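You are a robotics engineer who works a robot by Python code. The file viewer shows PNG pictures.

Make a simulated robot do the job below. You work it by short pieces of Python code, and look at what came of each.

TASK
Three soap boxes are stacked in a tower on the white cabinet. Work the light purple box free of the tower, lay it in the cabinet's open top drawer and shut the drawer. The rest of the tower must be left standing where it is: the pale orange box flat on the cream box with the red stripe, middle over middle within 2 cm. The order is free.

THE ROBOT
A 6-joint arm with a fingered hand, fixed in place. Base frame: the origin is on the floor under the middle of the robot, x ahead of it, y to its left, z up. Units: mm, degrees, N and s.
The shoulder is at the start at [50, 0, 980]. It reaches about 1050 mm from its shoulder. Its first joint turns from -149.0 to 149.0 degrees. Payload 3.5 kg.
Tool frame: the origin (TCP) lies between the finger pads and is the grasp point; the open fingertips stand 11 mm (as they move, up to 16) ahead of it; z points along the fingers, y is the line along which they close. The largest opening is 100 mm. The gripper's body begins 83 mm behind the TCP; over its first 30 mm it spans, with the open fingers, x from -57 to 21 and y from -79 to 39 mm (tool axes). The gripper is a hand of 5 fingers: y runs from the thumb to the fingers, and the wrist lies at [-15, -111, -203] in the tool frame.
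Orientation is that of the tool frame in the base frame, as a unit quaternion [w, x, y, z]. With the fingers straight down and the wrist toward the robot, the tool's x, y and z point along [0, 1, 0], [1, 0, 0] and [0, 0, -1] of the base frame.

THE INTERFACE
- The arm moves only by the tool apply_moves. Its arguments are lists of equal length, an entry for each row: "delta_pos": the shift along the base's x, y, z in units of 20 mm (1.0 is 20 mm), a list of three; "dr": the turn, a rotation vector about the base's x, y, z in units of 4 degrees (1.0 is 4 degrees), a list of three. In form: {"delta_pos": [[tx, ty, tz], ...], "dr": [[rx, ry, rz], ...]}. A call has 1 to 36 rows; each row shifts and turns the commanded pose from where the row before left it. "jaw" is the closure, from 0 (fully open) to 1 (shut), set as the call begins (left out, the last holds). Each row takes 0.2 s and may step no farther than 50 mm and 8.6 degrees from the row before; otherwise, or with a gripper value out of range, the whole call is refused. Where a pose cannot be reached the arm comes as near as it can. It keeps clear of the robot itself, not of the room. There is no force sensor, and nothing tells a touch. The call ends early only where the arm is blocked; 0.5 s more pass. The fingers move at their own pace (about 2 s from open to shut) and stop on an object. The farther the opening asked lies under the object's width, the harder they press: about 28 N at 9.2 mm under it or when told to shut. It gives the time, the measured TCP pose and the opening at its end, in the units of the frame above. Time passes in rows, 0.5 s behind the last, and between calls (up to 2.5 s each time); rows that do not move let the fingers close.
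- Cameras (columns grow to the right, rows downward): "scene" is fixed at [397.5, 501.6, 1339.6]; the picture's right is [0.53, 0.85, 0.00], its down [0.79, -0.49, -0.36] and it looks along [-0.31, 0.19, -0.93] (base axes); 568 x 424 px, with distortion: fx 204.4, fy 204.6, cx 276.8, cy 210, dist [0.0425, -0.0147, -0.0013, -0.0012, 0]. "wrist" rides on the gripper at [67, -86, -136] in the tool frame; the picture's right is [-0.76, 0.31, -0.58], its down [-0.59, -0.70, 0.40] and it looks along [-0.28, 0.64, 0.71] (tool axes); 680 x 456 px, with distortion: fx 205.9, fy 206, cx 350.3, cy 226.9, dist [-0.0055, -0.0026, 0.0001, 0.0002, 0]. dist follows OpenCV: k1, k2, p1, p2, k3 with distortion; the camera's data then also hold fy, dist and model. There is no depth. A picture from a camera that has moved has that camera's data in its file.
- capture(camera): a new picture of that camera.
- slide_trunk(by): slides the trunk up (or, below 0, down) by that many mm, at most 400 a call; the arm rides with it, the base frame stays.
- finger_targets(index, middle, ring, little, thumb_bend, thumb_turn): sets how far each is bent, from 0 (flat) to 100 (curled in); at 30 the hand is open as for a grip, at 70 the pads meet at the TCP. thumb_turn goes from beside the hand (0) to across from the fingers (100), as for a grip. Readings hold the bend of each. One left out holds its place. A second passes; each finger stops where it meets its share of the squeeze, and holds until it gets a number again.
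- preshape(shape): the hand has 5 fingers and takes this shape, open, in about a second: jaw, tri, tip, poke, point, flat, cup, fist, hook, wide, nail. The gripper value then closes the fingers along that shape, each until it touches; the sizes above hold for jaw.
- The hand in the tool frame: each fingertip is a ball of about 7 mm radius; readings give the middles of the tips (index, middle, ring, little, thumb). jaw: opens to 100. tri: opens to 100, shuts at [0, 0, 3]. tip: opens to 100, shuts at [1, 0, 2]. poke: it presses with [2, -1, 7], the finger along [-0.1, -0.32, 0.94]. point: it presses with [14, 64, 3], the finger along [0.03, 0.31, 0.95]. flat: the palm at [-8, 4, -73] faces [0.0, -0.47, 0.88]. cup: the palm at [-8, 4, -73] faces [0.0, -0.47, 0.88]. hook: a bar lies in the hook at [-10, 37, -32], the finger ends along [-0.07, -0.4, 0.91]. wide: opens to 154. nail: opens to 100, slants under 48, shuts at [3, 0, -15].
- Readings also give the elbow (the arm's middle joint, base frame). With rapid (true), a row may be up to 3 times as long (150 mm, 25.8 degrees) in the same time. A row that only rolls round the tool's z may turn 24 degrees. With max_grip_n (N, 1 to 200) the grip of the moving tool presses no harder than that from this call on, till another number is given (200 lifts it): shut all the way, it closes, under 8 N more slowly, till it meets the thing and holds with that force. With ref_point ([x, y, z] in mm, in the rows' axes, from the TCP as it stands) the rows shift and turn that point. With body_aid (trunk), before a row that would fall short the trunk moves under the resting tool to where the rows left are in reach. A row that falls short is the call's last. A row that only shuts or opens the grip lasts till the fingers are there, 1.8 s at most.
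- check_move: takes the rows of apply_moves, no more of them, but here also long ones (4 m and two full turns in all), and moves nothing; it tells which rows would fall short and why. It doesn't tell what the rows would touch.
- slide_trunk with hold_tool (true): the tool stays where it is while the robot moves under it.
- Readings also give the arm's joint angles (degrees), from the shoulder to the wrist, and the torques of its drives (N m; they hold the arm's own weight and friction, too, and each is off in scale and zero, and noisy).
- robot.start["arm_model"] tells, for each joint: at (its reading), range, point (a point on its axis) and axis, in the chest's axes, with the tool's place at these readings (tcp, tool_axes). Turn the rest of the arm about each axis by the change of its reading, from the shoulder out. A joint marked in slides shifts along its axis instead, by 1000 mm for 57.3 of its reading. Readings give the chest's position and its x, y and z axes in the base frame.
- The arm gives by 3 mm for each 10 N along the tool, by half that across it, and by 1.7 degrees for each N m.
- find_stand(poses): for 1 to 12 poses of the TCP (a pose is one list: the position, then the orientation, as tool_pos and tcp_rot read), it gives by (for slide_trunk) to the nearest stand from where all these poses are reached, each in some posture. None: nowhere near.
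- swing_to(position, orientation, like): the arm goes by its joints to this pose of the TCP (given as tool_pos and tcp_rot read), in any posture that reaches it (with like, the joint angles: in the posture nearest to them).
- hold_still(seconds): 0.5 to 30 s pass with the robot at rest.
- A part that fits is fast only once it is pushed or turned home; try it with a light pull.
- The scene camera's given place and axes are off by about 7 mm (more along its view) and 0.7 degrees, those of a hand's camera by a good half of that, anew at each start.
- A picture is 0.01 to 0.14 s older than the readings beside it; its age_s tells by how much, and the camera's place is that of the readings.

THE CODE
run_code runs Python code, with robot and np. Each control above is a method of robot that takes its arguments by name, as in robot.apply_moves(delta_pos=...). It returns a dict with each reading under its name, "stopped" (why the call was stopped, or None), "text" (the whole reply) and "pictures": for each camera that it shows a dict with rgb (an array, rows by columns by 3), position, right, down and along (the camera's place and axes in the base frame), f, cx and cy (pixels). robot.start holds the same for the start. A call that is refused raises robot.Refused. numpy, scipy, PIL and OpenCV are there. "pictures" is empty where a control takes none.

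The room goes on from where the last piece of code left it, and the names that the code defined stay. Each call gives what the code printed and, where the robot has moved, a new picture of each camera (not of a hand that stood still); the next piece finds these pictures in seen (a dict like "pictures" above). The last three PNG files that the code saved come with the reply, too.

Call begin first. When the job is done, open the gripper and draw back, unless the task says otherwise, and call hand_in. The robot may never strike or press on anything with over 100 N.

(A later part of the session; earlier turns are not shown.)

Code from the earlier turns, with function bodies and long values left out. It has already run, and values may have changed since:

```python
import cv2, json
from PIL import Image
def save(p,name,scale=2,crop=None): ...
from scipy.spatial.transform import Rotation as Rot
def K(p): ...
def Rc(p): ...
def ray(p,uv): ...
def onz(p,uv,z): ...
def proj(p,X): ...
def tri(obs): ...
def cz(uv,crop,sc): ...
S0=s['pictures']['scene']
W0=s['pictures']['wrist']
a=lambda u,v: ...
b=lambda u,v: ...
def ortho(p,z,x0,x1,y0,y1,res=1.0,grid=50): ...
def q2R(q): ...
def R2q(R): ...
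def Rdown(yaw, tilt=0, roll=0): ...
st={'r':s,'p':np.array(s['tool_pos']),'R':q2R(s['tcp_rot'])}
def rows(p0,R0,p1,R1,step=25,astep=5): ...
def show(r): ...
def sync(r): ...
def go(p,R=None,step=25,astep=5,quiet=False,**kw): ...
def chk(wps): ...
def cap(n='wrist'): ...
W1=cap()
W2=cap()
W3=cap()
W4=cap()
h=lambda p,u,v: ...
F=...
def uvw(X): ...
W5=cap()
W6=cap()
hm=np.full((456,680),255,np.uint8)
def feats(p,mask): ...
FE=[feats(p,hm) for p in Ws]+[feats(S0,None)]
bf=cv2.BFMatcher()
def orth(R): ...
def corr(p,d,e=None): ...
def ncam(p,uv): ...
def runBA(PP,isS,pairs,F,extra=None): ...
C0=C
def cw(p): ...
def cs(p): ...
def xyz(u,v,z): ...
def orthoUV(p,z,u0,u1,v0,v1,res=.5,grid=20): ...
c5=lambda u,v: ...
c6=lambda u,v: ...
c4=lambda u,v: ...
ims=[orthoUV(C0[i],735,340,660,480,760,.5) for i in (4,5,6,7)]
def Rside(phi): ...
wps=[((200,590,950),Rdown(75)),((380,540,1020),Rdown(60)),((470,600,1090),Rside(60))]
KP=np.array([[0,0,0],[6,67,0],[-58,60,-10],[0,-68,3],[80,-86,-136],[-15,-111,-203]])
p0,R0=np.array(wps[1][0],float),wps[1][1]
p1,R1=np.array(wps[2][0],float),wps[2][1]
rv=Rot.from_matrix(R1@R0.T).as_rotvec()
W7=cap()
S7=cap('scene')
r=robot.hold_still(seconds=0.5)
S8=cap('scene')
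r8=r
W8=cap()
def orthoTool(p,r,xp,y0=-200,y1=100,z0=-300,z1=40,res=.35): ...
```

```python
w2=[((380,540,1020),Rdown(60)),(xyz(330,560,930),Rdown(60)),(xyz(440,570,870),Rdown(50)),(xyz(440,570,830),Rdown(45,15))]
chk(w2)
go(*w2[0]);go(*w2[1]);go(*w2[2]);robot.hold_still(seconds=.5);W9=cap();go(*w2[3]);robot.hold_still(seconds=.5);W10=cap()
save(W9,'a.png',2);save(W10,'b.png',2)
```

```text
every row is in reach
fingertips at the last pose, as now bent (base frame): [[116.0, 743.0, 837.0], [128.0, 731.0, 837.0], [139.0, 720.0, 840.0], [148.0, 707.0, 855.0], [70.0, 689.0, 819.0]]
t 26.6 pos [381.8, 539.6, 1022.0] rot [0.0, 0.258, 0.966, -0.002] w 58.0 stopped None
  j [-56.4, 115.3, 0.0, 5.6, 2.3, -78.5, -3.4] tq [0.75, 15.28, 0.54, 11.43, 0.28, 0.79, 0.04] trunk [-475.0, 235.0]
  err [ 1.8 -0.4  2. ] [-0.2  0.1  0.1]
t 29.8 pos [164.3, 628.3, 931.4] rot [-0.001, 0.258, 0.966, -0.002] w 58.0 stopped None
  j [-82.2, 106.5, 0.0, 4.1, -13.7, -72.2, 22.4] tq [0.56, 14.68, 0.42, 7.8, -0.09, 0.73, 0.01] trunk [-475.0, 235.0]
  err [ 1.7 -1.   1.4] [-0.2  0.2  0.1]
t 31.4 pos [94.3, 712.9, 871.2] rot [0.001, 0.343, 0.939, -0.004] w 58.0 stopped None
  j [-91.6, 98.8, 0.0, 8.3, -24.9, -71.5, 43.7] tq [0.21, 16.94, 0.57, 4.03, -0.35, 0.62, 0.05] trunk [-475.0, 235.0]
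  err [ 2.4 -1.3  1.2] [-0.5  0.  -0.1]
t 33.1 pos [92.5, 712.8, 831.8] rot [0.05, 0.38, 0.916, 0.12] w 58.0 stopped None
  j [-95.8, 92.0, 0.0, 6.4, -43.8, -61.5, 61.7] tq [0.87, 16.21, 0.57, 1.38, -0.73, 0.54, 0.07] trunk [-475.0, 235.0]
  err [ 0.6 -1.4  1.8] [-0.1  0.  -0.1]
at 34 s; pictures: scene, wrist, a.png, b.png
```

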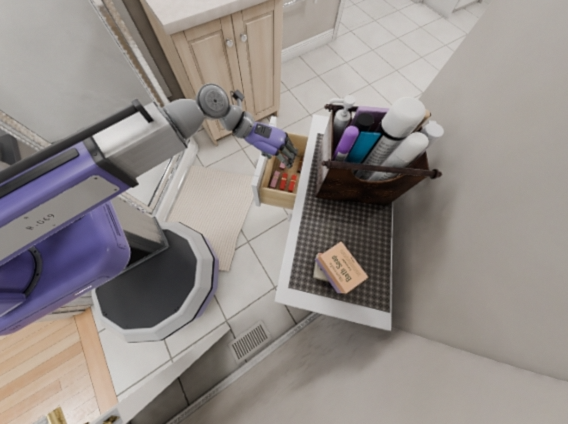

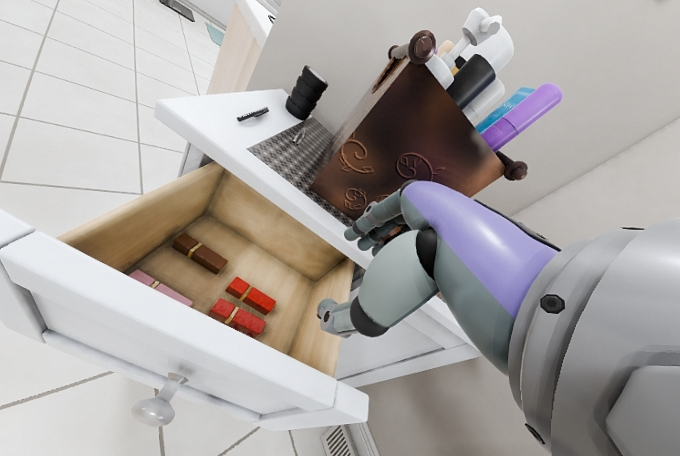

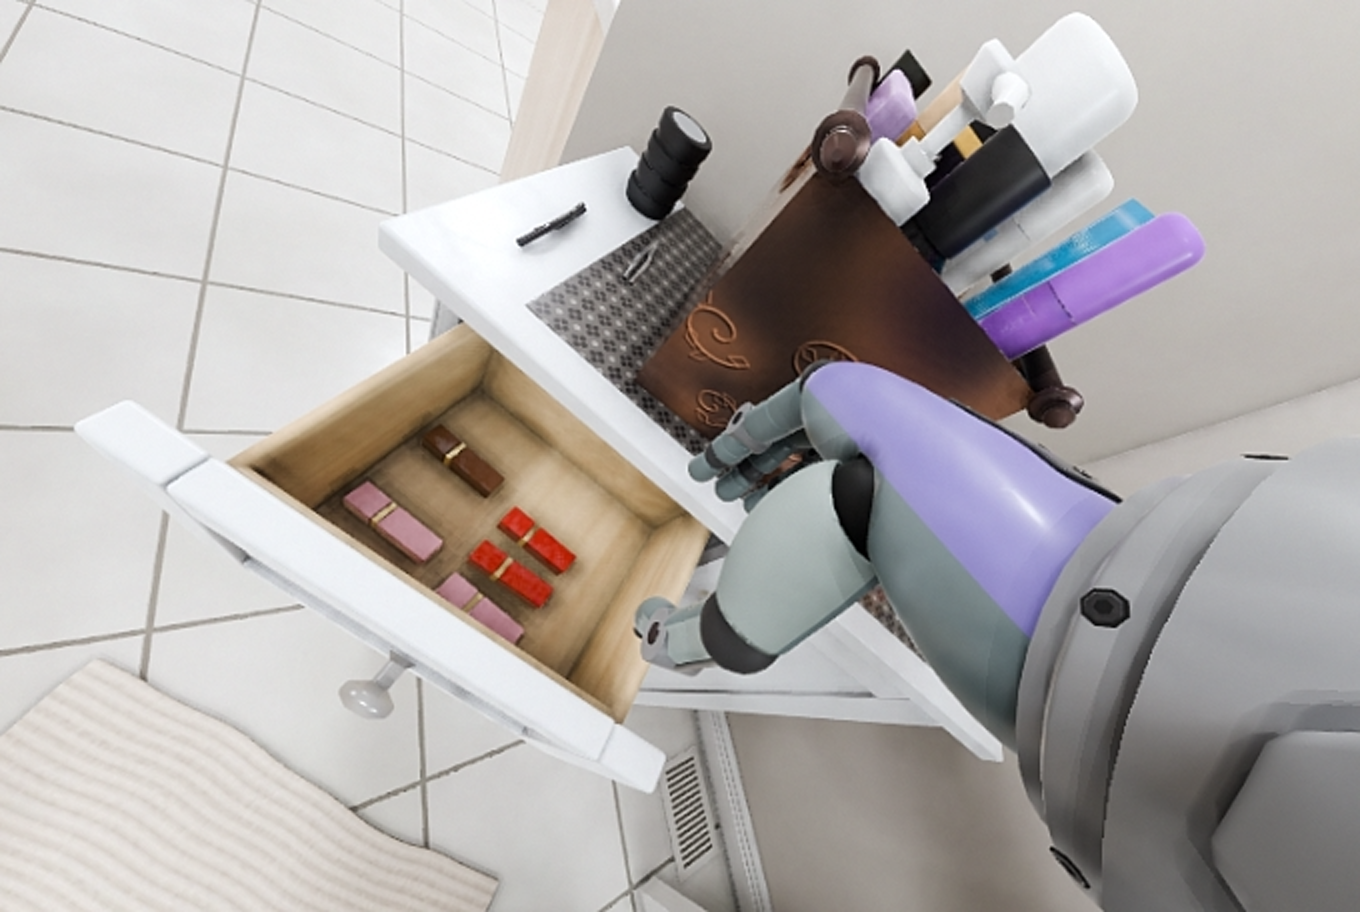

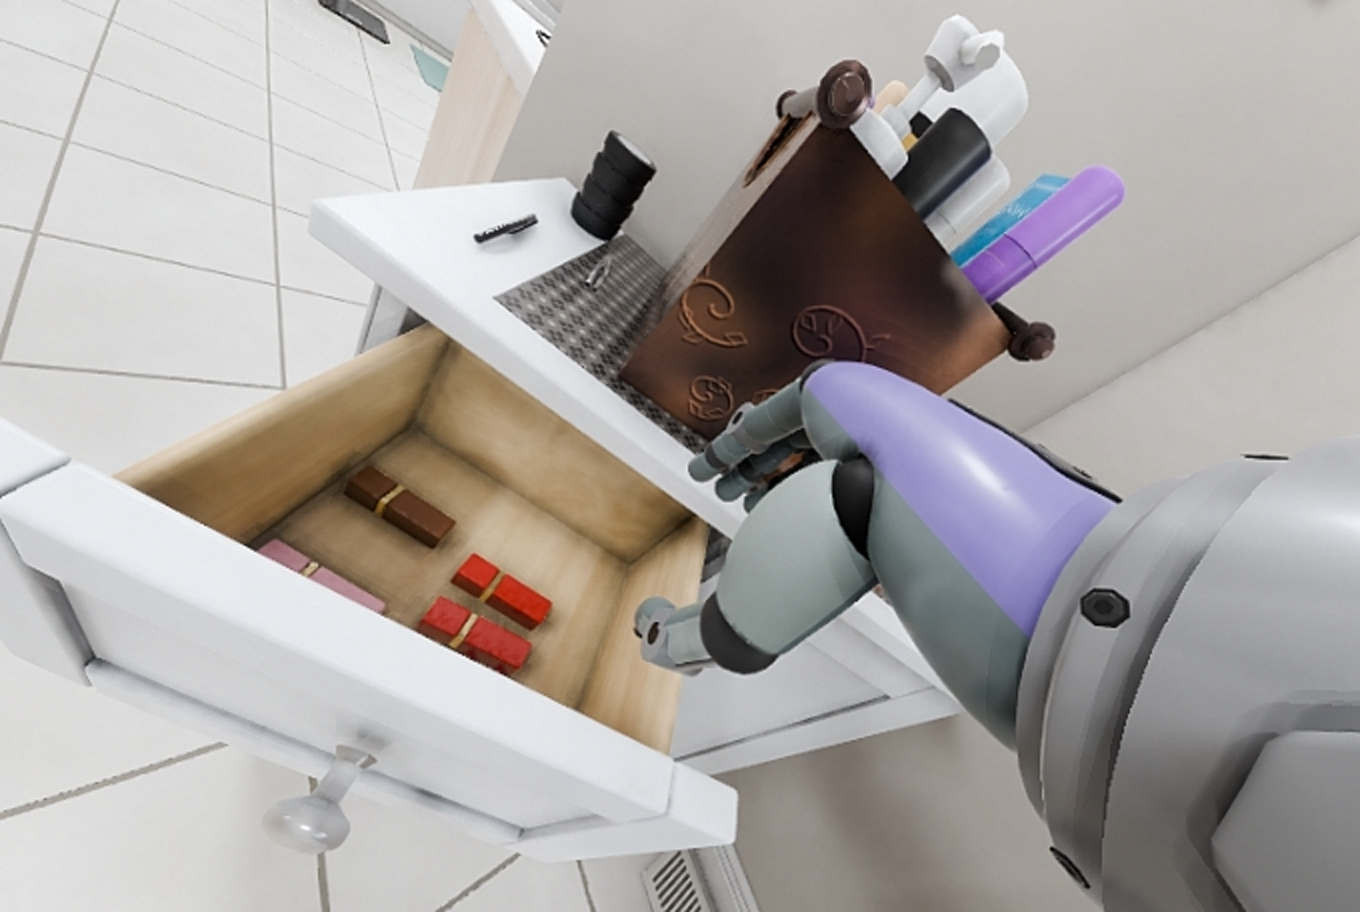

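```python
wp=(xyz(440,565,815),Rdown(45,45));chk([wp]);go(*wp);robot.hold_still(seconds=.5);W11=cap()
go(xyz(440,570,850),Rdown(45,10))
save(W11,'a.png',2)
PP=[W0,W1,W2,W3,W4,W5,W6,S0,W7,W9,W10,W11]
hm2=hm.copy();cv2.fillPoly(hm2,[np.array([(335,215),(400,175),(440,300),(380,345),(310,345),(308,295),(345,285)])],0)
FE=FE[:8]+[feats(p,hm2) for p in PP[8:]]
def cc(i): return cs(PP[i]) if i==7 else cw(PP[i])
def getpairs(i,j):
    out=[];ci,cj=cc(i),cc(j)
    for m,m2 in bf.knnMatch(FE[i][1],FE[j][1],k=2):
        if m.distance<.72*m2.distance:
            ua,ub=tuple(FE[i][0][m.queryIdx]),tuple(FE[j][0][m.trainIdx]);o=[(ci,ua),(cj,ub)]
            X,e=tri(o);d=[(X-p['position'])@p['along'] for p,_ in o]
            if min(d)>60 and max(d)<2500 and -150<X[2]<1200 and max(np.linalg.norm(proj(p,X)[0]-uv) for p,uv in o)<1.2: out.append([(PP[i],ua),(PP[j],ub)])
    return out
pairs=[]
for i in range(len(PP)):
    for j in range(i+1,len(PP)): pairs+=getpairs(i,j)
print(len(pairs))
F['matFL']+=[h(W9,526,305),h(W10,493,298)]
F2={k:F[k] for k in ['o1','o2','o3','o4','p4low','creamlow','matFR','matFL','matBR','caddyFRlow']}
F2['seamRin']=[(W5,cz((516,823),(100,100),6)),(W6,cz((328,921),(200,130),6)),(W4,cz((452,809),(0,40),6)),h(W9,615,722),h(W10,674,760)]
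F2['o1']=F2['o1']+[h(W8,843,763)];F2['o4']=F2['o4']+[h(W8,917,718)]
PP.append(W8)
x,C,X,sd=runBA(PP,[i==7 for i in range(len(PP))],pairs,F2,extra=lambda X:[(X['matFR'][2]-X['matFL'][2])/1,(X['matFR'][2]-X['matBR'][2])/1.5])
np.set_printoptions(precision=2);print(x[:6],sd[:6]);print(x[6:12],sd[6:12]);np.set_printoptions(precision=1)
for n,v in X.items():print(n,v,uvw(v))
```

```text
every row is in reach
fingertips at the last pose, as now bent (base frame): [[105.0, 734.0, 839.0], [117.0, 722.0, 839.0], [127.0, 710.0, 842.0], [132.0, 692.0, 853.0], [72.0, 693.0, 788.0]]
t 35.5 pos [88.9, 710.1, 816.9] rot [0.144, 0.352, 0.854, 0.354] w 58.0 stopped None
  j [-101.2, 80.0, 0.0, 4.5, -87.1, -55.2, 96.8] tq [-0.09, 15.42, 0.64, -4.82, -0.98, -0.28, 0.09] trunk [-475.0, 235.0]
  err [ 0.5 -0.5  1.9] [0.1 0.2 0.3]
t 37.9 pos [91.8, 713.5, 852.3] rot [0.035, 0.381, 0.92, 0.081] w 58.0 stopped None
  j [-94.7, 95.1, 0.0, 7.0, -37.9, -65.7, 56.5] tq [0.27, 17.08, 0.55, 1.98, -0.57, 0.41, 0.02] trunk [-475.0, 235.0]
  err [-0.1 -0.7  2.3] [-0.  -0.2 -0. ]
3521
[ 0.58 -0.42 -3.34  0.19  0.17  0.05] [0.52 0.44 0.68 0.07 0.06 0.06]
[ -2.81  -3.26 -10.86  -0.31   1.14   0.4 ] [1.33 1.03 1.15 0.1  0.14 0.11]
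o1 [393.5 647.3 941.6] [179.5 736.  941.6]
o2 [484.5 680.1 895.6] [138.4 823.5 895.6]
o3 [483.6 619.9 897.1] [ 96.4 780.3 897.1]
o4 [386.4 581.2 984.3] [137.8 684.2 984.3]
p4low [396.  620.7 833.2] [158.9 718.9 833.2]
creamlow [429.8 598.3 800.8] [119.1 727.  800.8]
matFR [415.3 530.1 798.5] [ 81.2 668.5 798.5]
matFL [ 62.6 882.4 798.3] [579.7 668.2 798.3]
matBR [592.2 707.9 799.3] [ 81.9 919.3 799.3]
caddyFRlow [253.2 734.7 805.2] [340.5 698.5 805.2]
seamRin [ 87.3 637.9 771.8] [389.4 512.8 771.8]
at 38 s; pictures: scene, wrist, a.png
```

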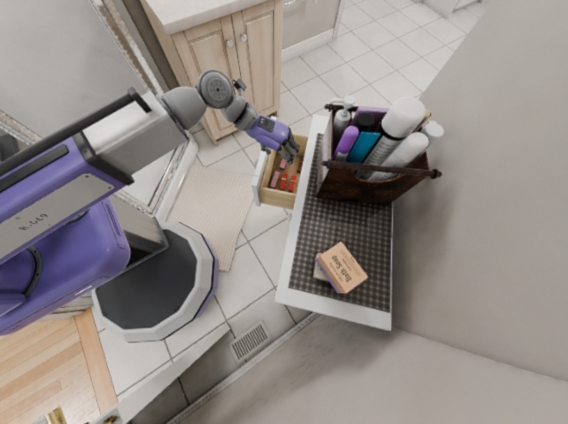

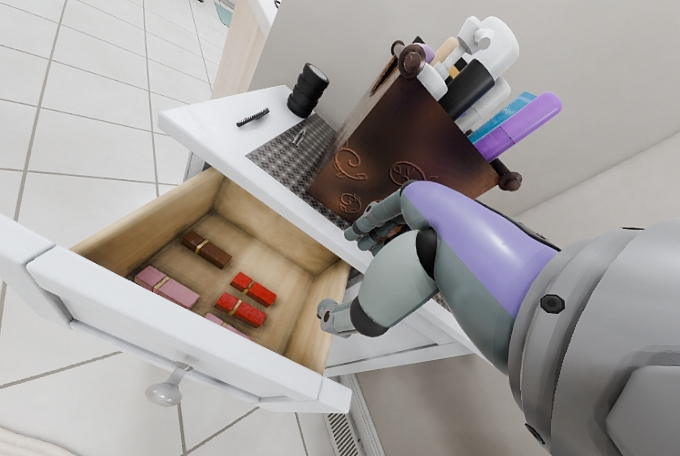

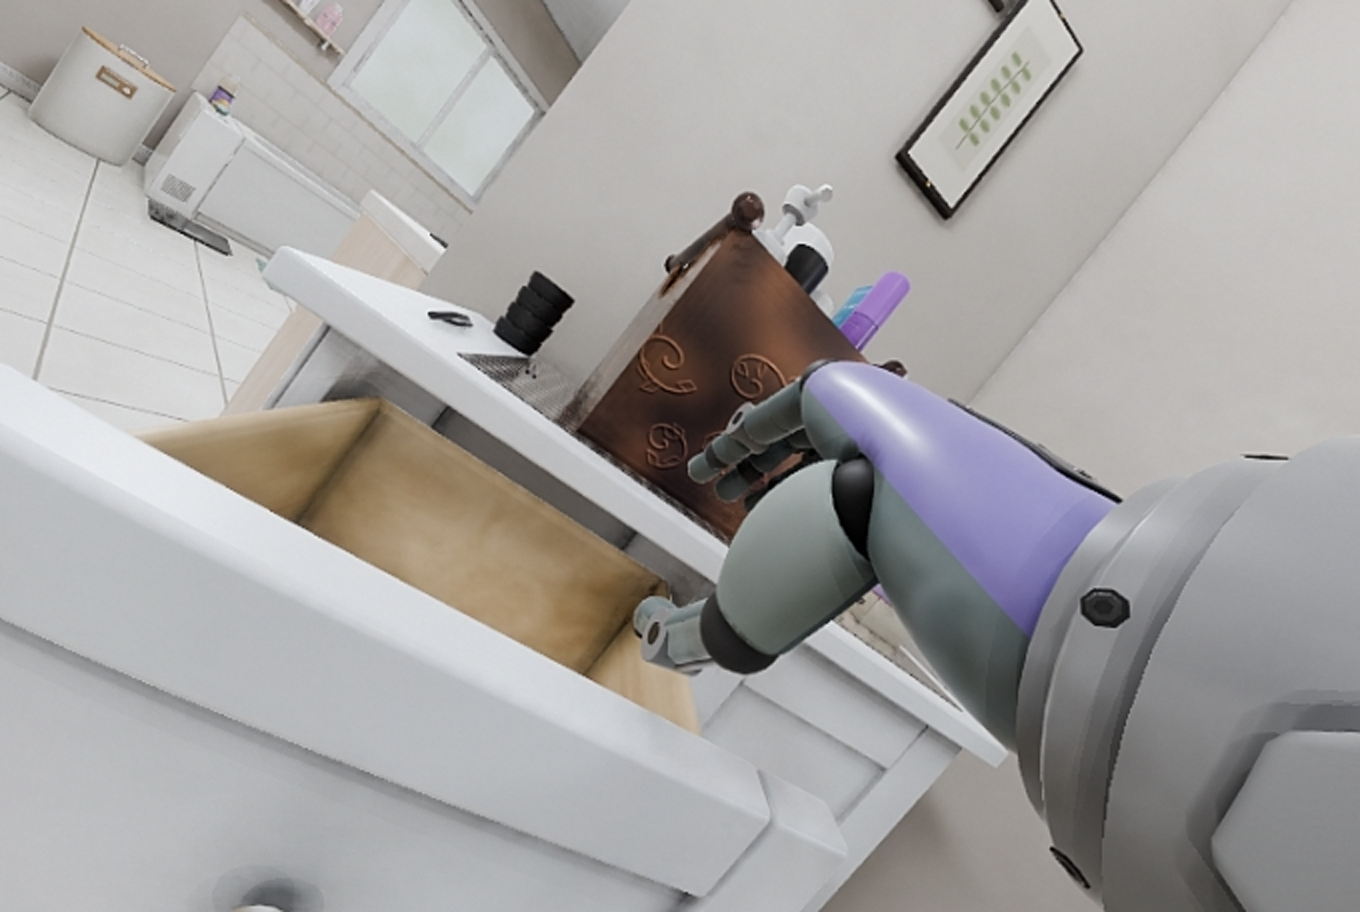

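```python
F2['o1']=F['o1'];F2['o4']=F['o4'];F2['o2']=F['o2']+[h(W8,843,763)];F2['o3']=F['o3']+[h(W8,917,718)]
x,C,X,sd=runBA(PP,[i==7 for i in range(len(PP))],pairs,F2,extra=lambda X:[(X['matFR'][2]-X['matFL'][2])/1,(X['matFR'][2]-X['matBR'][2])/1.5])
np.set_printoptions(precision=2);print(x[:6],sd[:6]);print(x[6:12],sd[6:12]);print(x[12:].reshape(-1,6));np.set_printoptions(precision=1)
for n,v in X.items():print(n,v,uvw(v))
dW=x[:6].copy();dS=x[6:12].copy();CC={id(p):c for p,c in zip(PP,C)}
cf=lambda p:CC[id(p)]
save(W9,'a.png',5,(100,140,370,380));save(W10,'b.png',5,(100,140,370,380));save(W11,'c.png',5,(100,110,370,350))
```

```text
[ 1.05 -0.88 -3.94  0.19  0.17  0.04] [0.46 0.49 0.65 0.07 0.06 0.05]
[ -2.23  -3.11 -11.72  -0.28   1.1    0.38] [1.32 1.03 1.11 0.1  0.14 0.1 ]
[[ 0.29 -0.47 -0.39 -0.01  0.01 -0.08]
 [-0.42  0.25  0.89  0.05 -0.04 -0.02]
 [-0.54 -0.14 -0.81 -0.03  0.04  0.01]
 [ 0.21  0.27 -0.17 -0.04 -0.01  0.03]
 [-0.13  0.02  0.52  0.06 -0.06 -0.05]
 [ 0.08 -0.24  0.36  0.01  0.03 -0.  ]
 [ 0.22 -0.26  0.02  0.   -0.04  0.01]
 [-0.   -0.    0.    0.    0.    0.  ]
 [ 0.39 -0.35 -0.45  0.09 -0.    0.04]
 [-0.21 -0.06  0.21 -0.04 -0.03  0.06]
 [ 0.24  0.63 -0.11  0.03  0.05  0.01]
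 [-0.04  0.07 -0.01 -0.07  0.06 -0.02]
 [-0.06  0.24 -0.17 -0.04  0.    0.02]]
o1 [395.9 679.9 894.8] [200.8 760.7 894.8]
o2 [484.5 679.9 896.8] [138.2 823.3 896.8]
o3 [483.8 620.2 897.7] [ 96.5 780.6 897.7]
o4 [395.5 623.4 890.9] [161.1 720.5 890.9]
p4low [396.  620.8 834. ] [159. 719. 834.]
creamlow [429.8 598.4 801.6] [119.2 727.1 801.6]
matFR [415.3 530.2 799.2] [ 81.2 668.6 799.2]
matFL [ 62.4 882.5 799. ] [579.9 668.2 799. ]
matBR [592.2 708.1 800.1] [ 82.  919.5 800.1]
caddyFRlow [253.1 734.8 806.1] [340.6 698.6 806.1]
seamRin [ 87.2 638.  772.6] [389.5 512.8 772.6]
at 38 s; pictures: a.png, b.png, c.png
```

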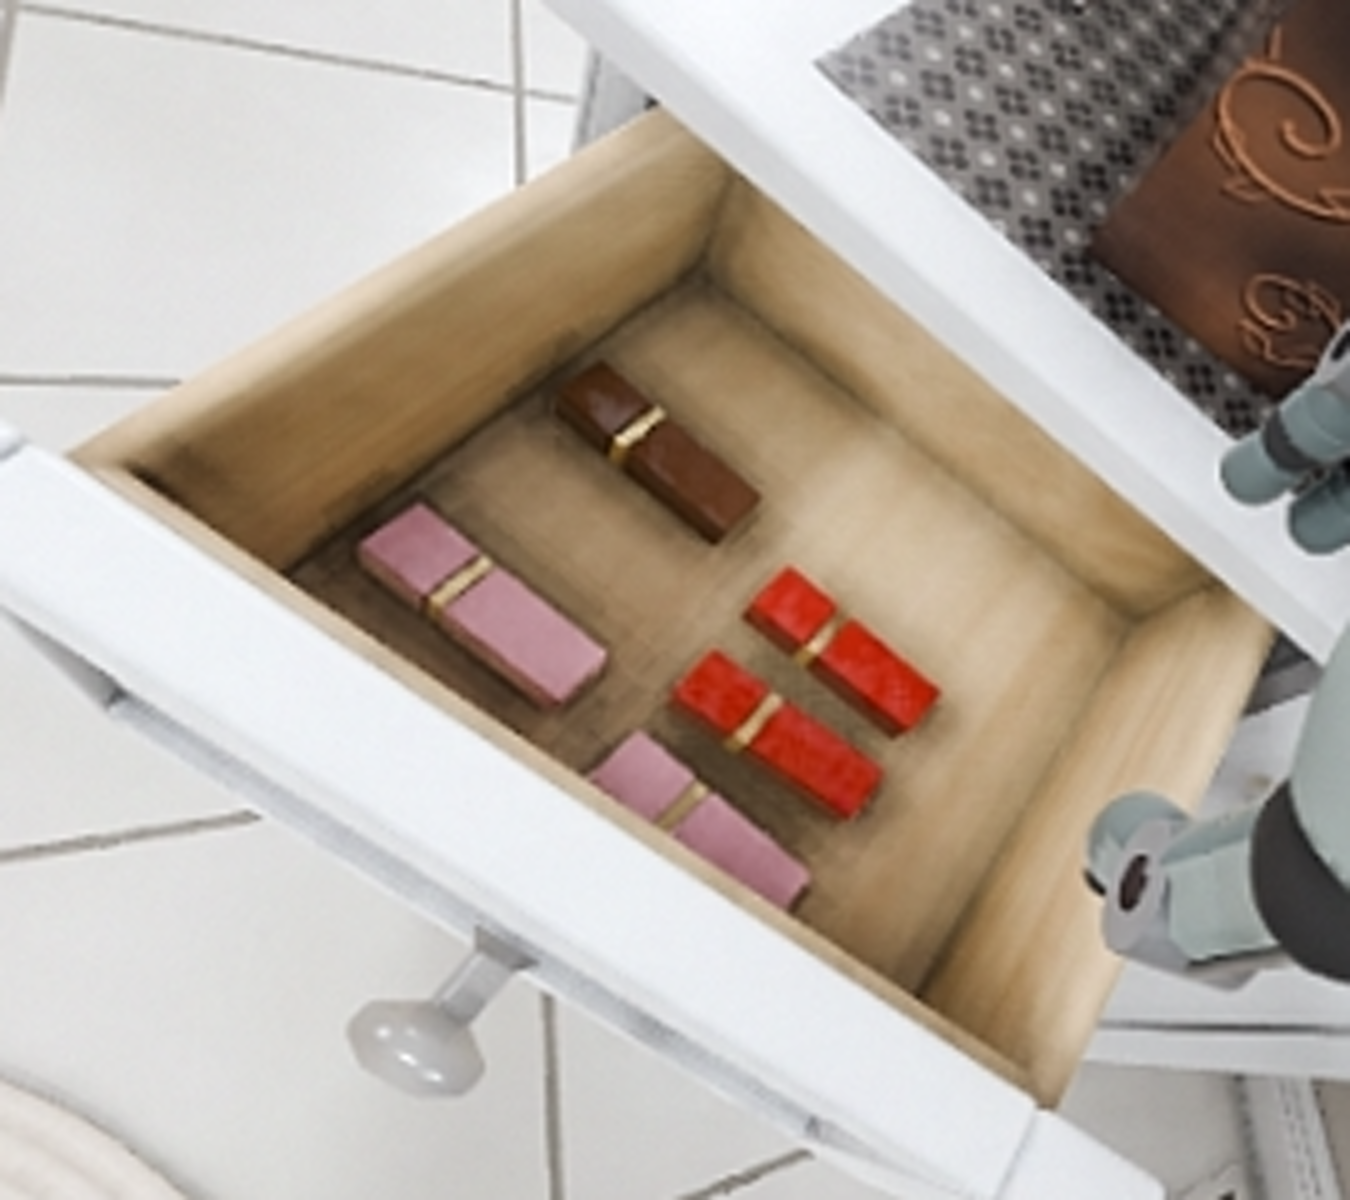

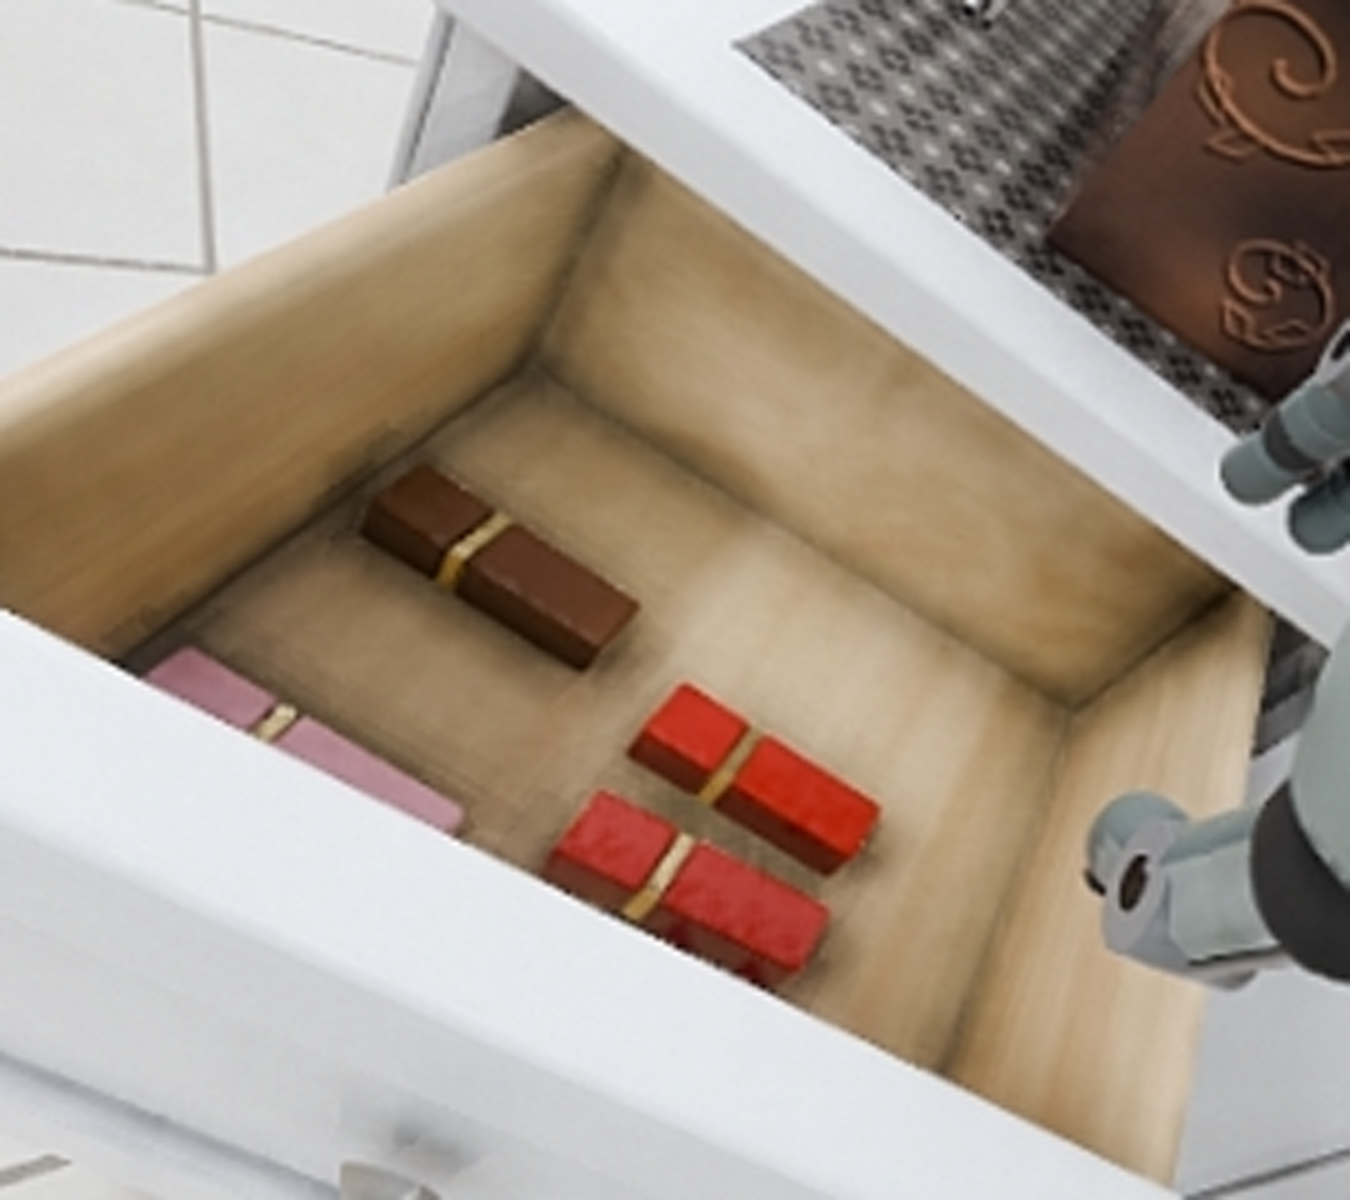

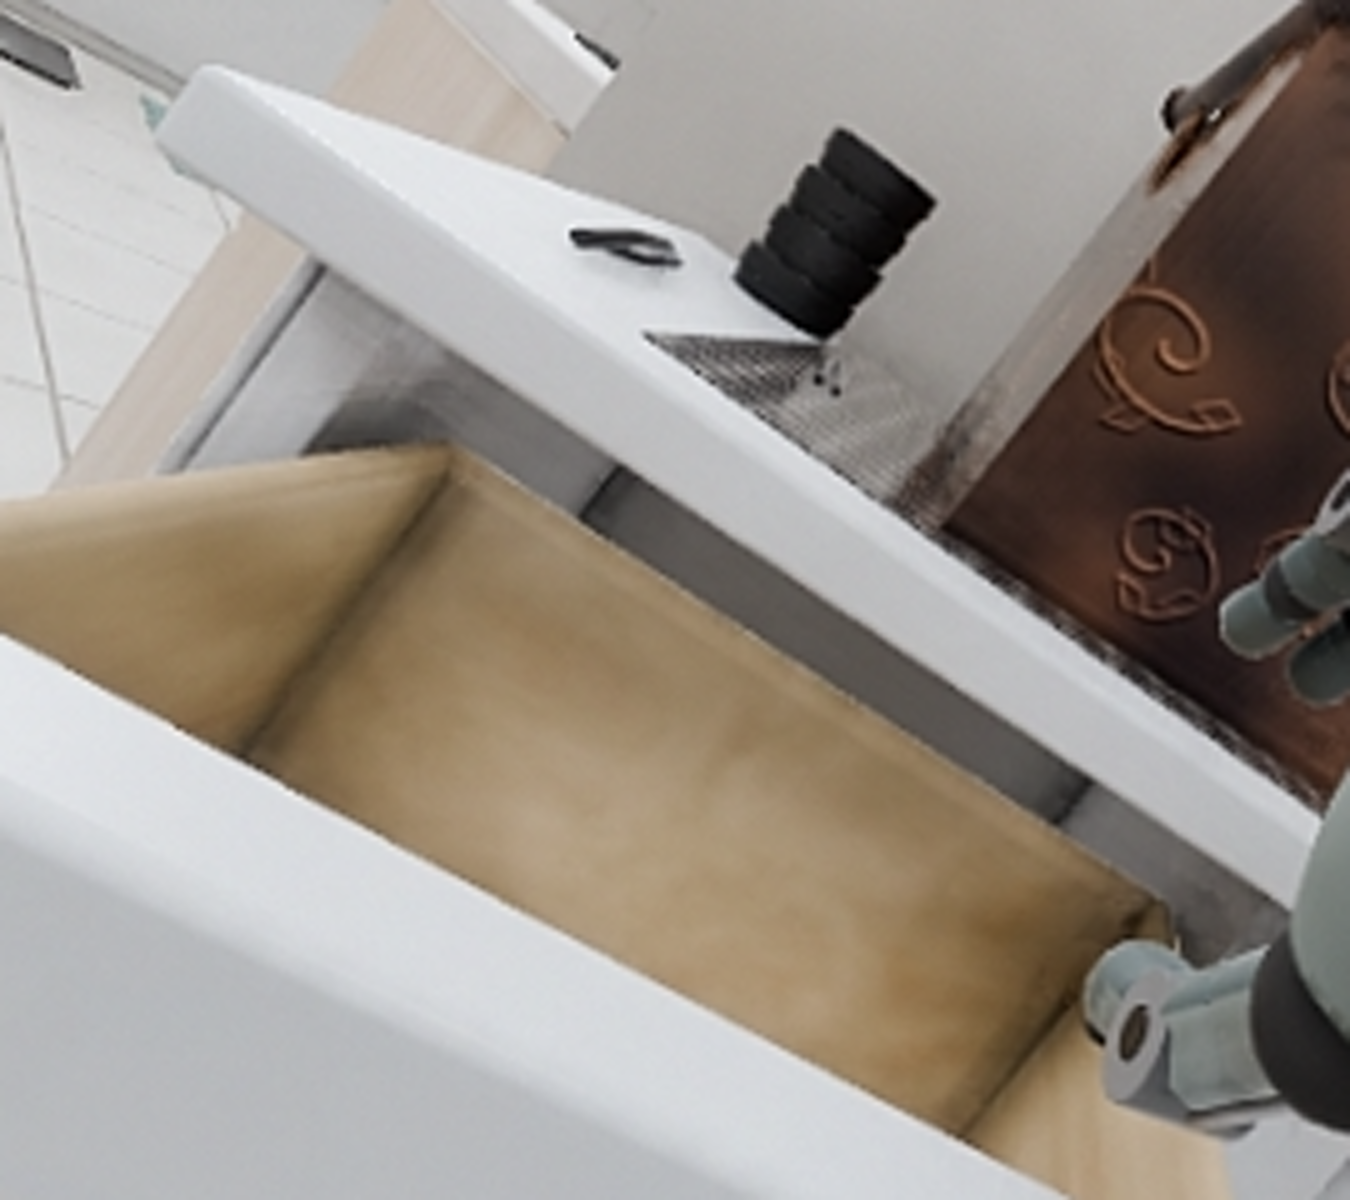

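```python
c5=lambda u,v:(cf(W5),cz((u,v),(100,100),6));c6=lambda u,v:(cf(W6),cz((u,v),(200,130),6));c4=lambda u,v:(cf(W4),cz((u,v),(0,40),6))
c9=lambda u,v:(cf(W9),cz((u,v),(100,140),5));c10=lambda u,v:(cf(W10),cz((u,v),(100,140),5));c11=lambda u,v:(cf(W11),cz((u,v),(100,110),5))
hh=lambda p,u,v:(cf(p),cz((u,v),(0,0),2))
for n,o in dict(floorBL=[c5(772,327),c6(626,388),c9(703,268),c10(536,355)],floorBR=[c9(1130,622),c10(1070,710)],
  red3RB=[c5(808,733),c6(552,797),c9(941,690),c10(882,807)],red3LB=[c5(716,567),c6(514,608),c9(792,565),c10(686,681)],
  red3LFlow=[c9(744,613),c10(626,749)],
  brownRB=[c5(716,503),c6(535,545),c4(970,630),c9(762,494),c10(641,604)],
  pinkRB=[c5(497,558),c6(337,563),c4(683,663),c9(609,655),c10(465,806)],
  cabFLtop=[hh(W9,379,222),hh(W10,314,199),c11(205,65),hh(W5,381,136),hh(W6,609,241)],
  cabFLlow=[hh(W9,379,248),hh(W10,308,231),c11(157,140)],
  innerFL=[c5(103,133),c4(143,121),c9(122,463)],
  knob=[hh(W9,366,698),hh(W10,306,824),hh(W5,231,425),hh(W4,30,312)],
  barFL=[hh(W9,841,143),hh(W10,846,92),hh(W5,587,66)],barFR=[hh(W9,1062,407),hh(W10,1040,343),hh(W5,759,291),hh(W1,70,142)],
  pump=[hh(W9,1003,110),hh(W10,990,50),hh(W11,828,190),hh(W5,650,35)],
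  ).items():
    X_,e=tri(o);print(n,uvw(X_),e)
def onv(p,uv,v):
    o,d=ray(p,uv);n=np.array([1,1,0])/2**.5;return uvw(o+d*(v-o@n)/(d@n))
def onu(p,uv,u):
    o,d=ray(p,uv);n=np.array([-1,1,0])/2**.5;return uvw(o+d*(u-o@n)/(d@n))
print('back wall top L', onu(*c11(450,462),613),'R',onu(*c11(1147,912),381))
for v in (705,710,715,720):print(v,onv(*c11(450,462),v),onv(*c11(1147,912),v),onv(*c11(250,745),v),onv(*c11(965,1135),v))
print('slab low',onv(*c11(700,515),643),onv(*c11(1200,855),643),onv(*c10(900,335),643),onv(*c9(1000,415),643))
Image.fromarray(np.hstack([orthoUV(cf(W9),633,340,660,480,760,.5),orthoUV(cf(W9),614,340,660,480,760,.5)])).save('a.png')
```

```text
floorBL [605.4 707.4 624. ] [1.1 1.1 0.1 1.8]
floorBR [380.4 707.1 620.9] [0. 0.]
red3RB [433.4 626.4 632.9] [1.2 0.5 1.1 0.7]
red3LB [503.8 629.8 634.2] [0.3 1.  0.8 0.3]
red3LFlow [505.3 614.  614.8] [0.2 0.2]
brownRB [528.2 643.9 634. ] [1.2 0.9 0.8 0.8 0.6]
pinkRB [526.8 572.4 633.5] [0.6 0.7 0.3 0.4 1.4]
cabFLtop [656.9 642.6 798.1] [0.5 0.2 0.2 0.8 0.4]
cabFLlow [655.6 641.2 781.9] [0.2 0.2 0. ]
innerFL [612.4 524.8 729.9] [0.6 0.3 0.5]
knob [492.8 470.9 686.1] [0.6 0.5 0.9 0.3]
barFL [500.9 669.1 976.6] [1.  0.4 0.7]
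barFR [342.5 684.8 977.6] [2.5 0.6 1.8 2.1]
pump [ 470.5  668.  1015.9] [0.2 0.7 1.3 2. ]
back wall top L [613.  720.  729.9] R [381.  697.2 737.2]
705 [607.9 705.  735.7] [377.6 705.  734.1] [606.7 705.  641.8] [378.1 705.  638.7]
710 [609.6 710.  733.8] [375.5 710.  732.1] [608.3 710.  638.3] [376.  710.  635.1]
715 [611.3 715.  731.8] [373.4 715.  730.2] [610.  715.  634.7] [373.9 715.  631.5]
720 [613.  720.  729.8] [371.2 720.  728.2] [611.7 720.  631.2] [371.7 720.  628. ]
slab low [543.2 643.  779.9] [402.7 643.  778.6] [513.8 643.  780.4] [487.8 643.  770.9]
at 38 s; pictures: a.png
```

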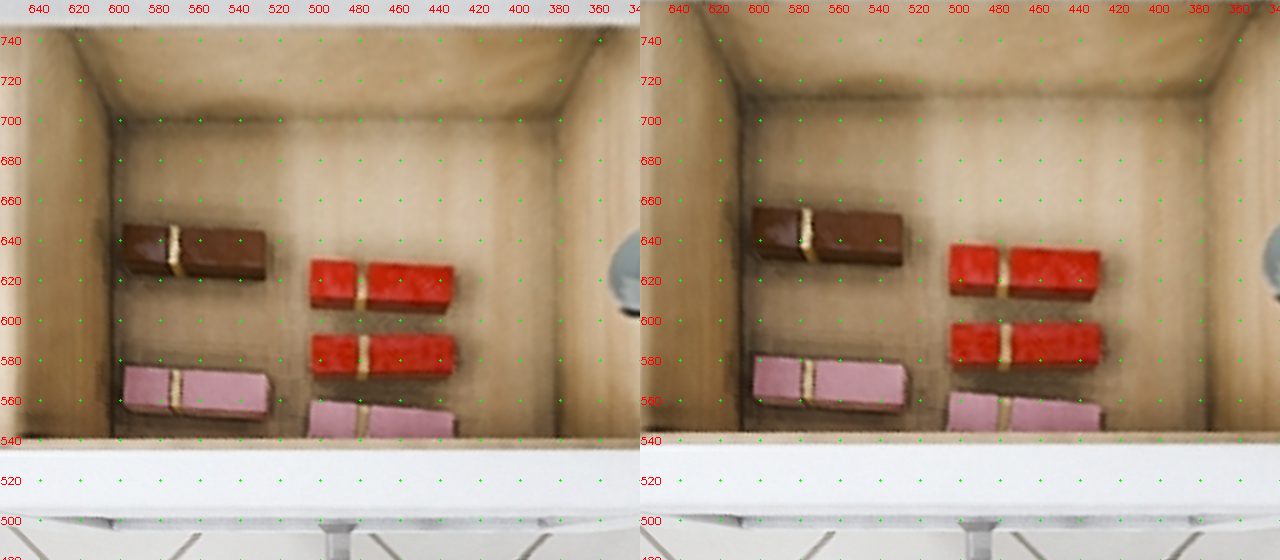

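```python
w2=[(xyz(420,560,930),Rdown(50)),(xyz(300,580,960),Rdown(60)),((440,640,950),Rdown(75))]
chk(w2)
go(*w2[0],jaw=0);go(*w2[1]);go(*w2[2]);robot.hold_still(seconds=.5);W12=cap()
go((490,600,940),Rdown(75));robot.hold_still(seconds=.5);W13=cap()
save(W12,'a.png',5,(200,180,400,380));save(W13,'b.png',5,(160,160,360,360))
```

```text
every row is in reach
fingertips at the last pose, as now bent (base frame): [[444.0, 675.0, 948.0], [461.0, 671.0, 948.0], [476.0, 668.0, 951.0], [492.0, 664.0, 966.0], [431.0, 603.0, 949.0]]
t 39.2 pos [98.9, 691.8, 931.8] rot [-0.002, 0.341, 0.94, 0.001] w 99.8 stopped None
  j [-90.9, 104.8, 0.0, 7.7, -23.8, -76.1, 40.7] tq [0.59, 16.34, 0.48, 6.97, -0.28, 0.53, 0.01] trunk [-475.0, 235.0]
  err [-0.1 -1.2  1.8] [0.2 0.2 0.1]
t 40.9 pos [198.7, 622.0, 961.0] rot [-0.002, 0.259, 0.966, 0.0] w 99.8 stopped None
  j [-78.3, 109.5, 0.0, 4.5, -11.0, -74.1, 18.0] tq [0.62, 15.38, 0.52, 8.67, -0.18, 0.69, 0.07] trunk [-475.0, 235.0]
  err [ 0.7 -0.3  1. ] [ 0.1  0.2 -0. ]
t 43.6 pos [442.2, 640.4, 950.7] rot [-0.002, 0.134, 0.991, -0.001] w 99.8 stopped None
  j [-54.4, 105.2, 0.0, 11.0, 13.0, -70.6, -20.7] tq [-0.07, 18.5, 0.52, 6.85, 0.37, 0.78, 0.1] trunk [-475.0, 235.0]
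  err [2.2 0.4 0.7] [-0.1  0.2 -0.4]
t 45.5 pos [491.5, 599.4, 941.5] rot [-0.004, 0.13, 0.992, -0.003] w 99.8 stopped None
  j [-48.6, 104.4, 0.0, 10.9, 16.6, -71.4, -27.0] tq [0.19, 18.28, 0.57, 6.79, 0.51, 0.65, 0.09] trunk [-475.0, 235.0]
  err [ 1.5 -0.6  1.5] [-0.3  0.5  0.1]
at 46 s; pictures: scene, wrist, a.png, b.png
```

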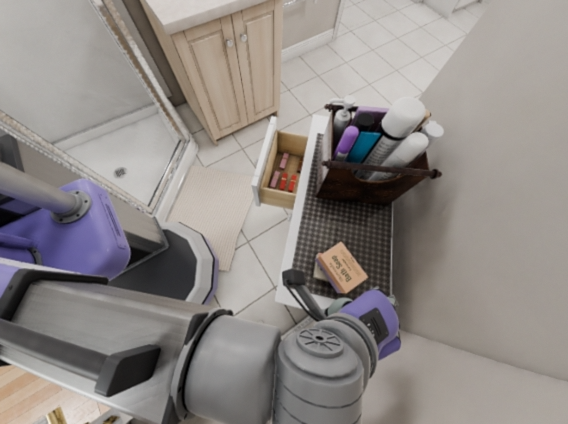

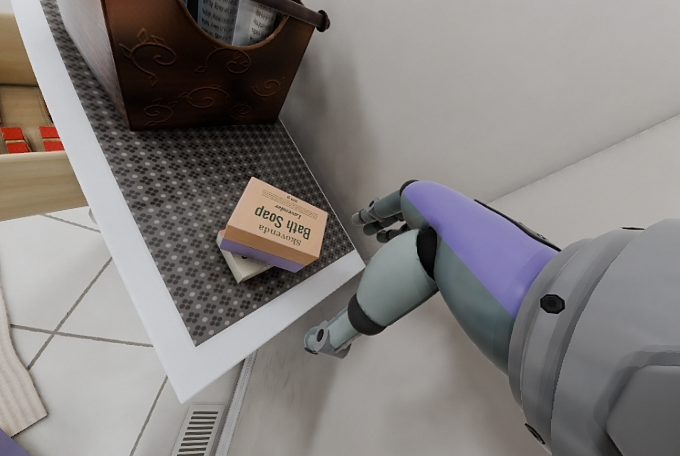

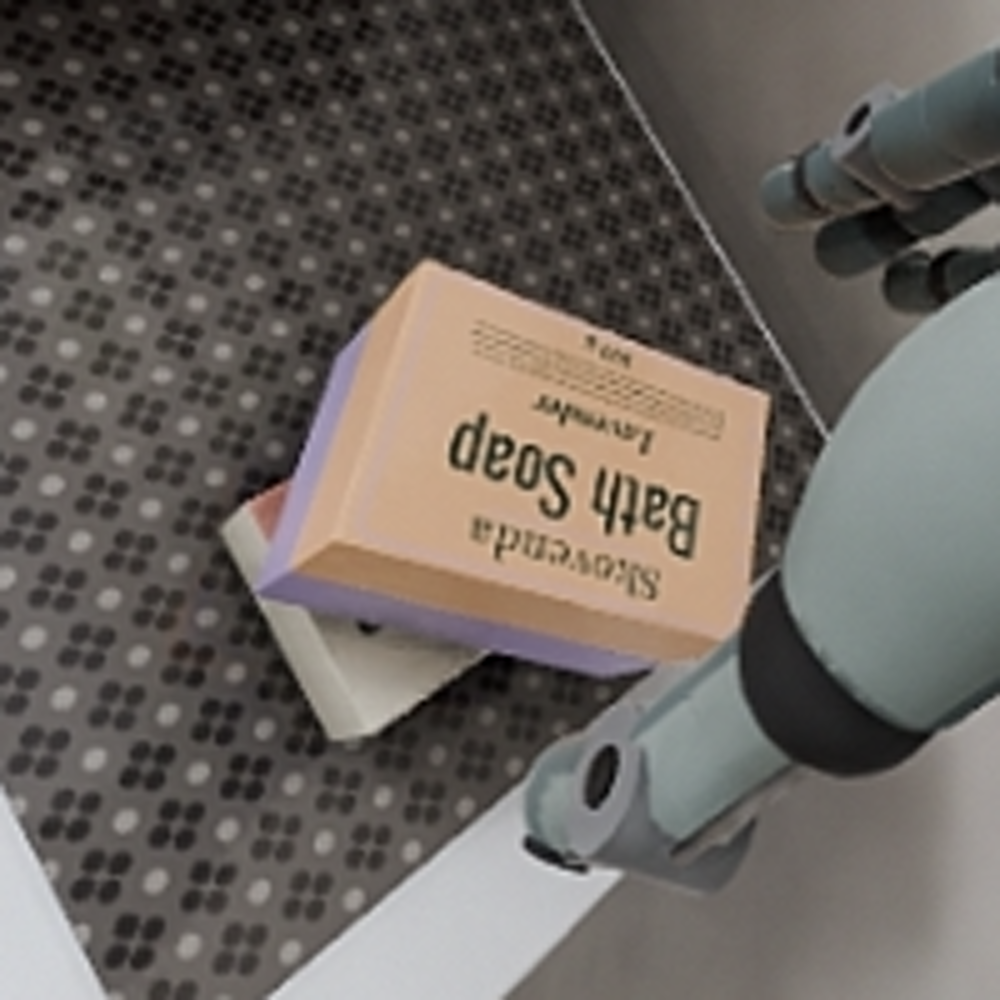

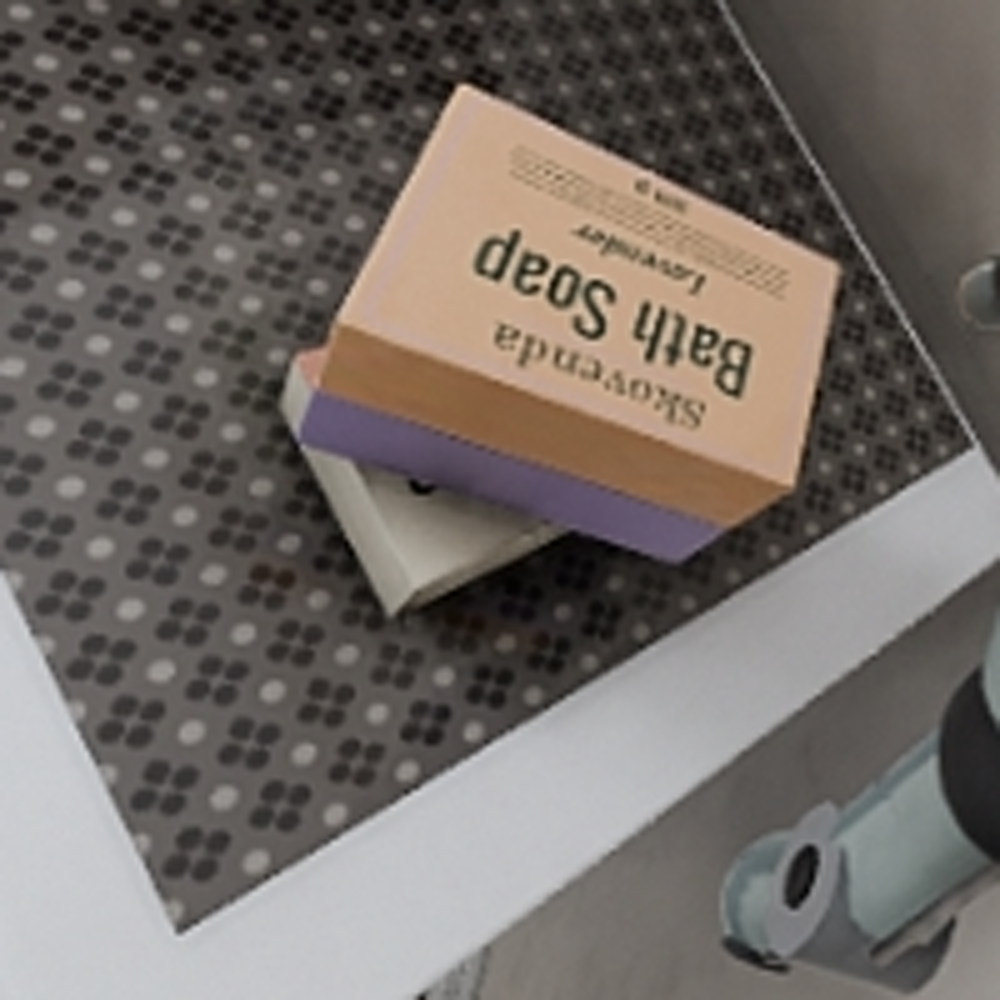

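```python
c12=lambda u,v:(cw(W12),cz((u,v),(200,180),5));c13=lambda u,v:(cw(W13),cz((u,v),(160,160),5))
bb=lambda u,v:(cf(W0),cz((u,v),(0,120),4))
for n,o in dict(o1=[c12(424,258),c13(460,83),bb(176,372),hh(W4,717,391),hh(W3,621,344)],o2=[c12(771,395),c13(842,265),hh(W8,843,763),bb(532,179)],
  o3=[c13(796,487),hh(W8,917,718),bb(719,302),hh(W1,619,443)],o4=[c12(332,541),c13(338,323),bb(437,511),hh(W3,607,417)],
  p4top=[c12(291,572),c13(317,390),bb(462,547),hh(W6,967,812)],p4low=[c12(256,596),c13(300,442),bb(483,579),hh(W6,921,806),hh(W4,670,487)],
  p1top=[c12(367,326),hh(W6,958,711)],p1low=[c12(335,358),hh(W6,919,710)],
  p3low=[c12(607,678),c13(683,563),bb(719,388),hh(W3,682,492)],
  cFRlow=[c12(333,741),c13(391,617),hh(W6,907,850),hh(W4,683,535)],cFRtop=[c12(367,733),c13(409,596),hh(W6,949,862)],
  cFLlow=[c12(220,529),c13(279,407),hh(W6,875,762),hh(W4,644,479)],cFLtop=[c12(249,499),c13(297,355),bb(390,566)],
  matFR=[c13(179,935),hh(W5,779,685),hh(W4,660,618)]).items():
    X_,e=tri(o);print(n,X_,e)
```

```text
o1 [395.7 679.9 894.9] [0.3 0.5 0.4 0.3 0.2]
o2 [485.9 680.1 895.2] [0.2 0.4 0.2 0.5]
o3 [487.  622.7 891.6] [0.4 0.5 0.4 0.6]
o4 [396.  620.7 893.8] [0.5 0.2 0.9 0.9]
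p4top [396.3 620.8 863.6] [1.  0.7 0.3 1.4]
p4low [395.9 620.3 834. ] [1.  1.1 0.6 0.3 1.6]
p1top [394.3 677.7 863.4] [2. 2.]
p1low [394.5 678.5 834.3] [0.8 0.8]
p3low [483.1 618.5 838.7] [0.5 1.2 1.3 0.4]
cFRlow [429.6 597.7 802. ] [0.9 0.7 0.7 1.2]
cFRtop [428.9 596.9 831.8] [0.1 1.7 1.6]
cFLlow [387.6 638.7 802.7] [0.5 1.2 1.  0.5]
cFLtop [388.  640.7 829.1] [0.4 0.4 0.7]
matFR [415.2 529.5 799.6] [0.8 0.1 0.8]
at 46 s; pictures: none, as the robot has not moved
```

```python
go((437,650,960),Rdown(90))
def fing(r): print('w',r['width'],r['shape'],'bend',r['bend'],'tips',r['fingertips'])
r=robot.preshape(shape='tri');fing(r)
def grip(j,n=3,**kw):
    r=robot.apply_moves(delta_pos=[[0,0,0]]*n,dr=[[0,0,0]]*n,jaw=j,**kw);st['r']=r;fing(r);return r
grip(.41);Wt=cap();St=cap('scene')
grip(.33);grip(.2)
save(Wt,'a.png',4,(260,150,480,400));save(St,'b.png',5,(260,200,420,360))
```

```text
t 47.3 pos [437.8, 648.3, 960.7] rot [0.002, 0.0, 1.0, -0.003] w 99.8 stopped None
  j [-53.2, 105.6, 0.0, 12.4, 21.6, -75.7, -36.6] tq [0.9, 18.1, 0.53, 7.08, 0.72, 0.67, 0.1] trunk [-475.0, 235.0]
  err [ 0.8 -1.7  0.7] [-0.3 -0.2  0. ]
w 99.9 tri bend [30.0, 30.0, 90.0, 91.0, 29.0, 98.0] tips [[8.7, 55.7, 0.2], [-9.3, 57.2, 4.2], [-24.8, -15.3, -34.9], [-34.7, -12.8, -42.2], [-0.5, -58.5, 2.7]]
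w 58.7 tri bend [46.0, 47.0, 94.0, 96.0, 47.0, 100.0] tips [[9.5, 36.6, 4.0], [-8.6, 36.0, 3.9], [-24.4, -16.2, -41.4], [-32.8, -16.0, -49.6], [0.6, -38.2, 2.7]]
w 67.6 tri bend [43.0, 43.0, 94.0, 96.0, 44.0, 99.0] tips [[8.8, 41.0, 4.3], [-9.0, 41.1, 4.5], [-24.4, -16.2, -41.4], [-33.5, -16.3, -48.6], [-0.3, -40.7, 2.8]]
w 80.2 tri bend [38.0, 38.0, 94.0, 96.0, 38.0, 99.0] tips [[9.2, 46.6, 2.3], [-8.9, 47.2, 4.7], [-24.4, -16.2, -41.4], [-33.5, -16.3, -48.6], [-0.4, -48.3, 3.8]]
at 52 s; pictures: scene, wrist, a.png, b.png
```

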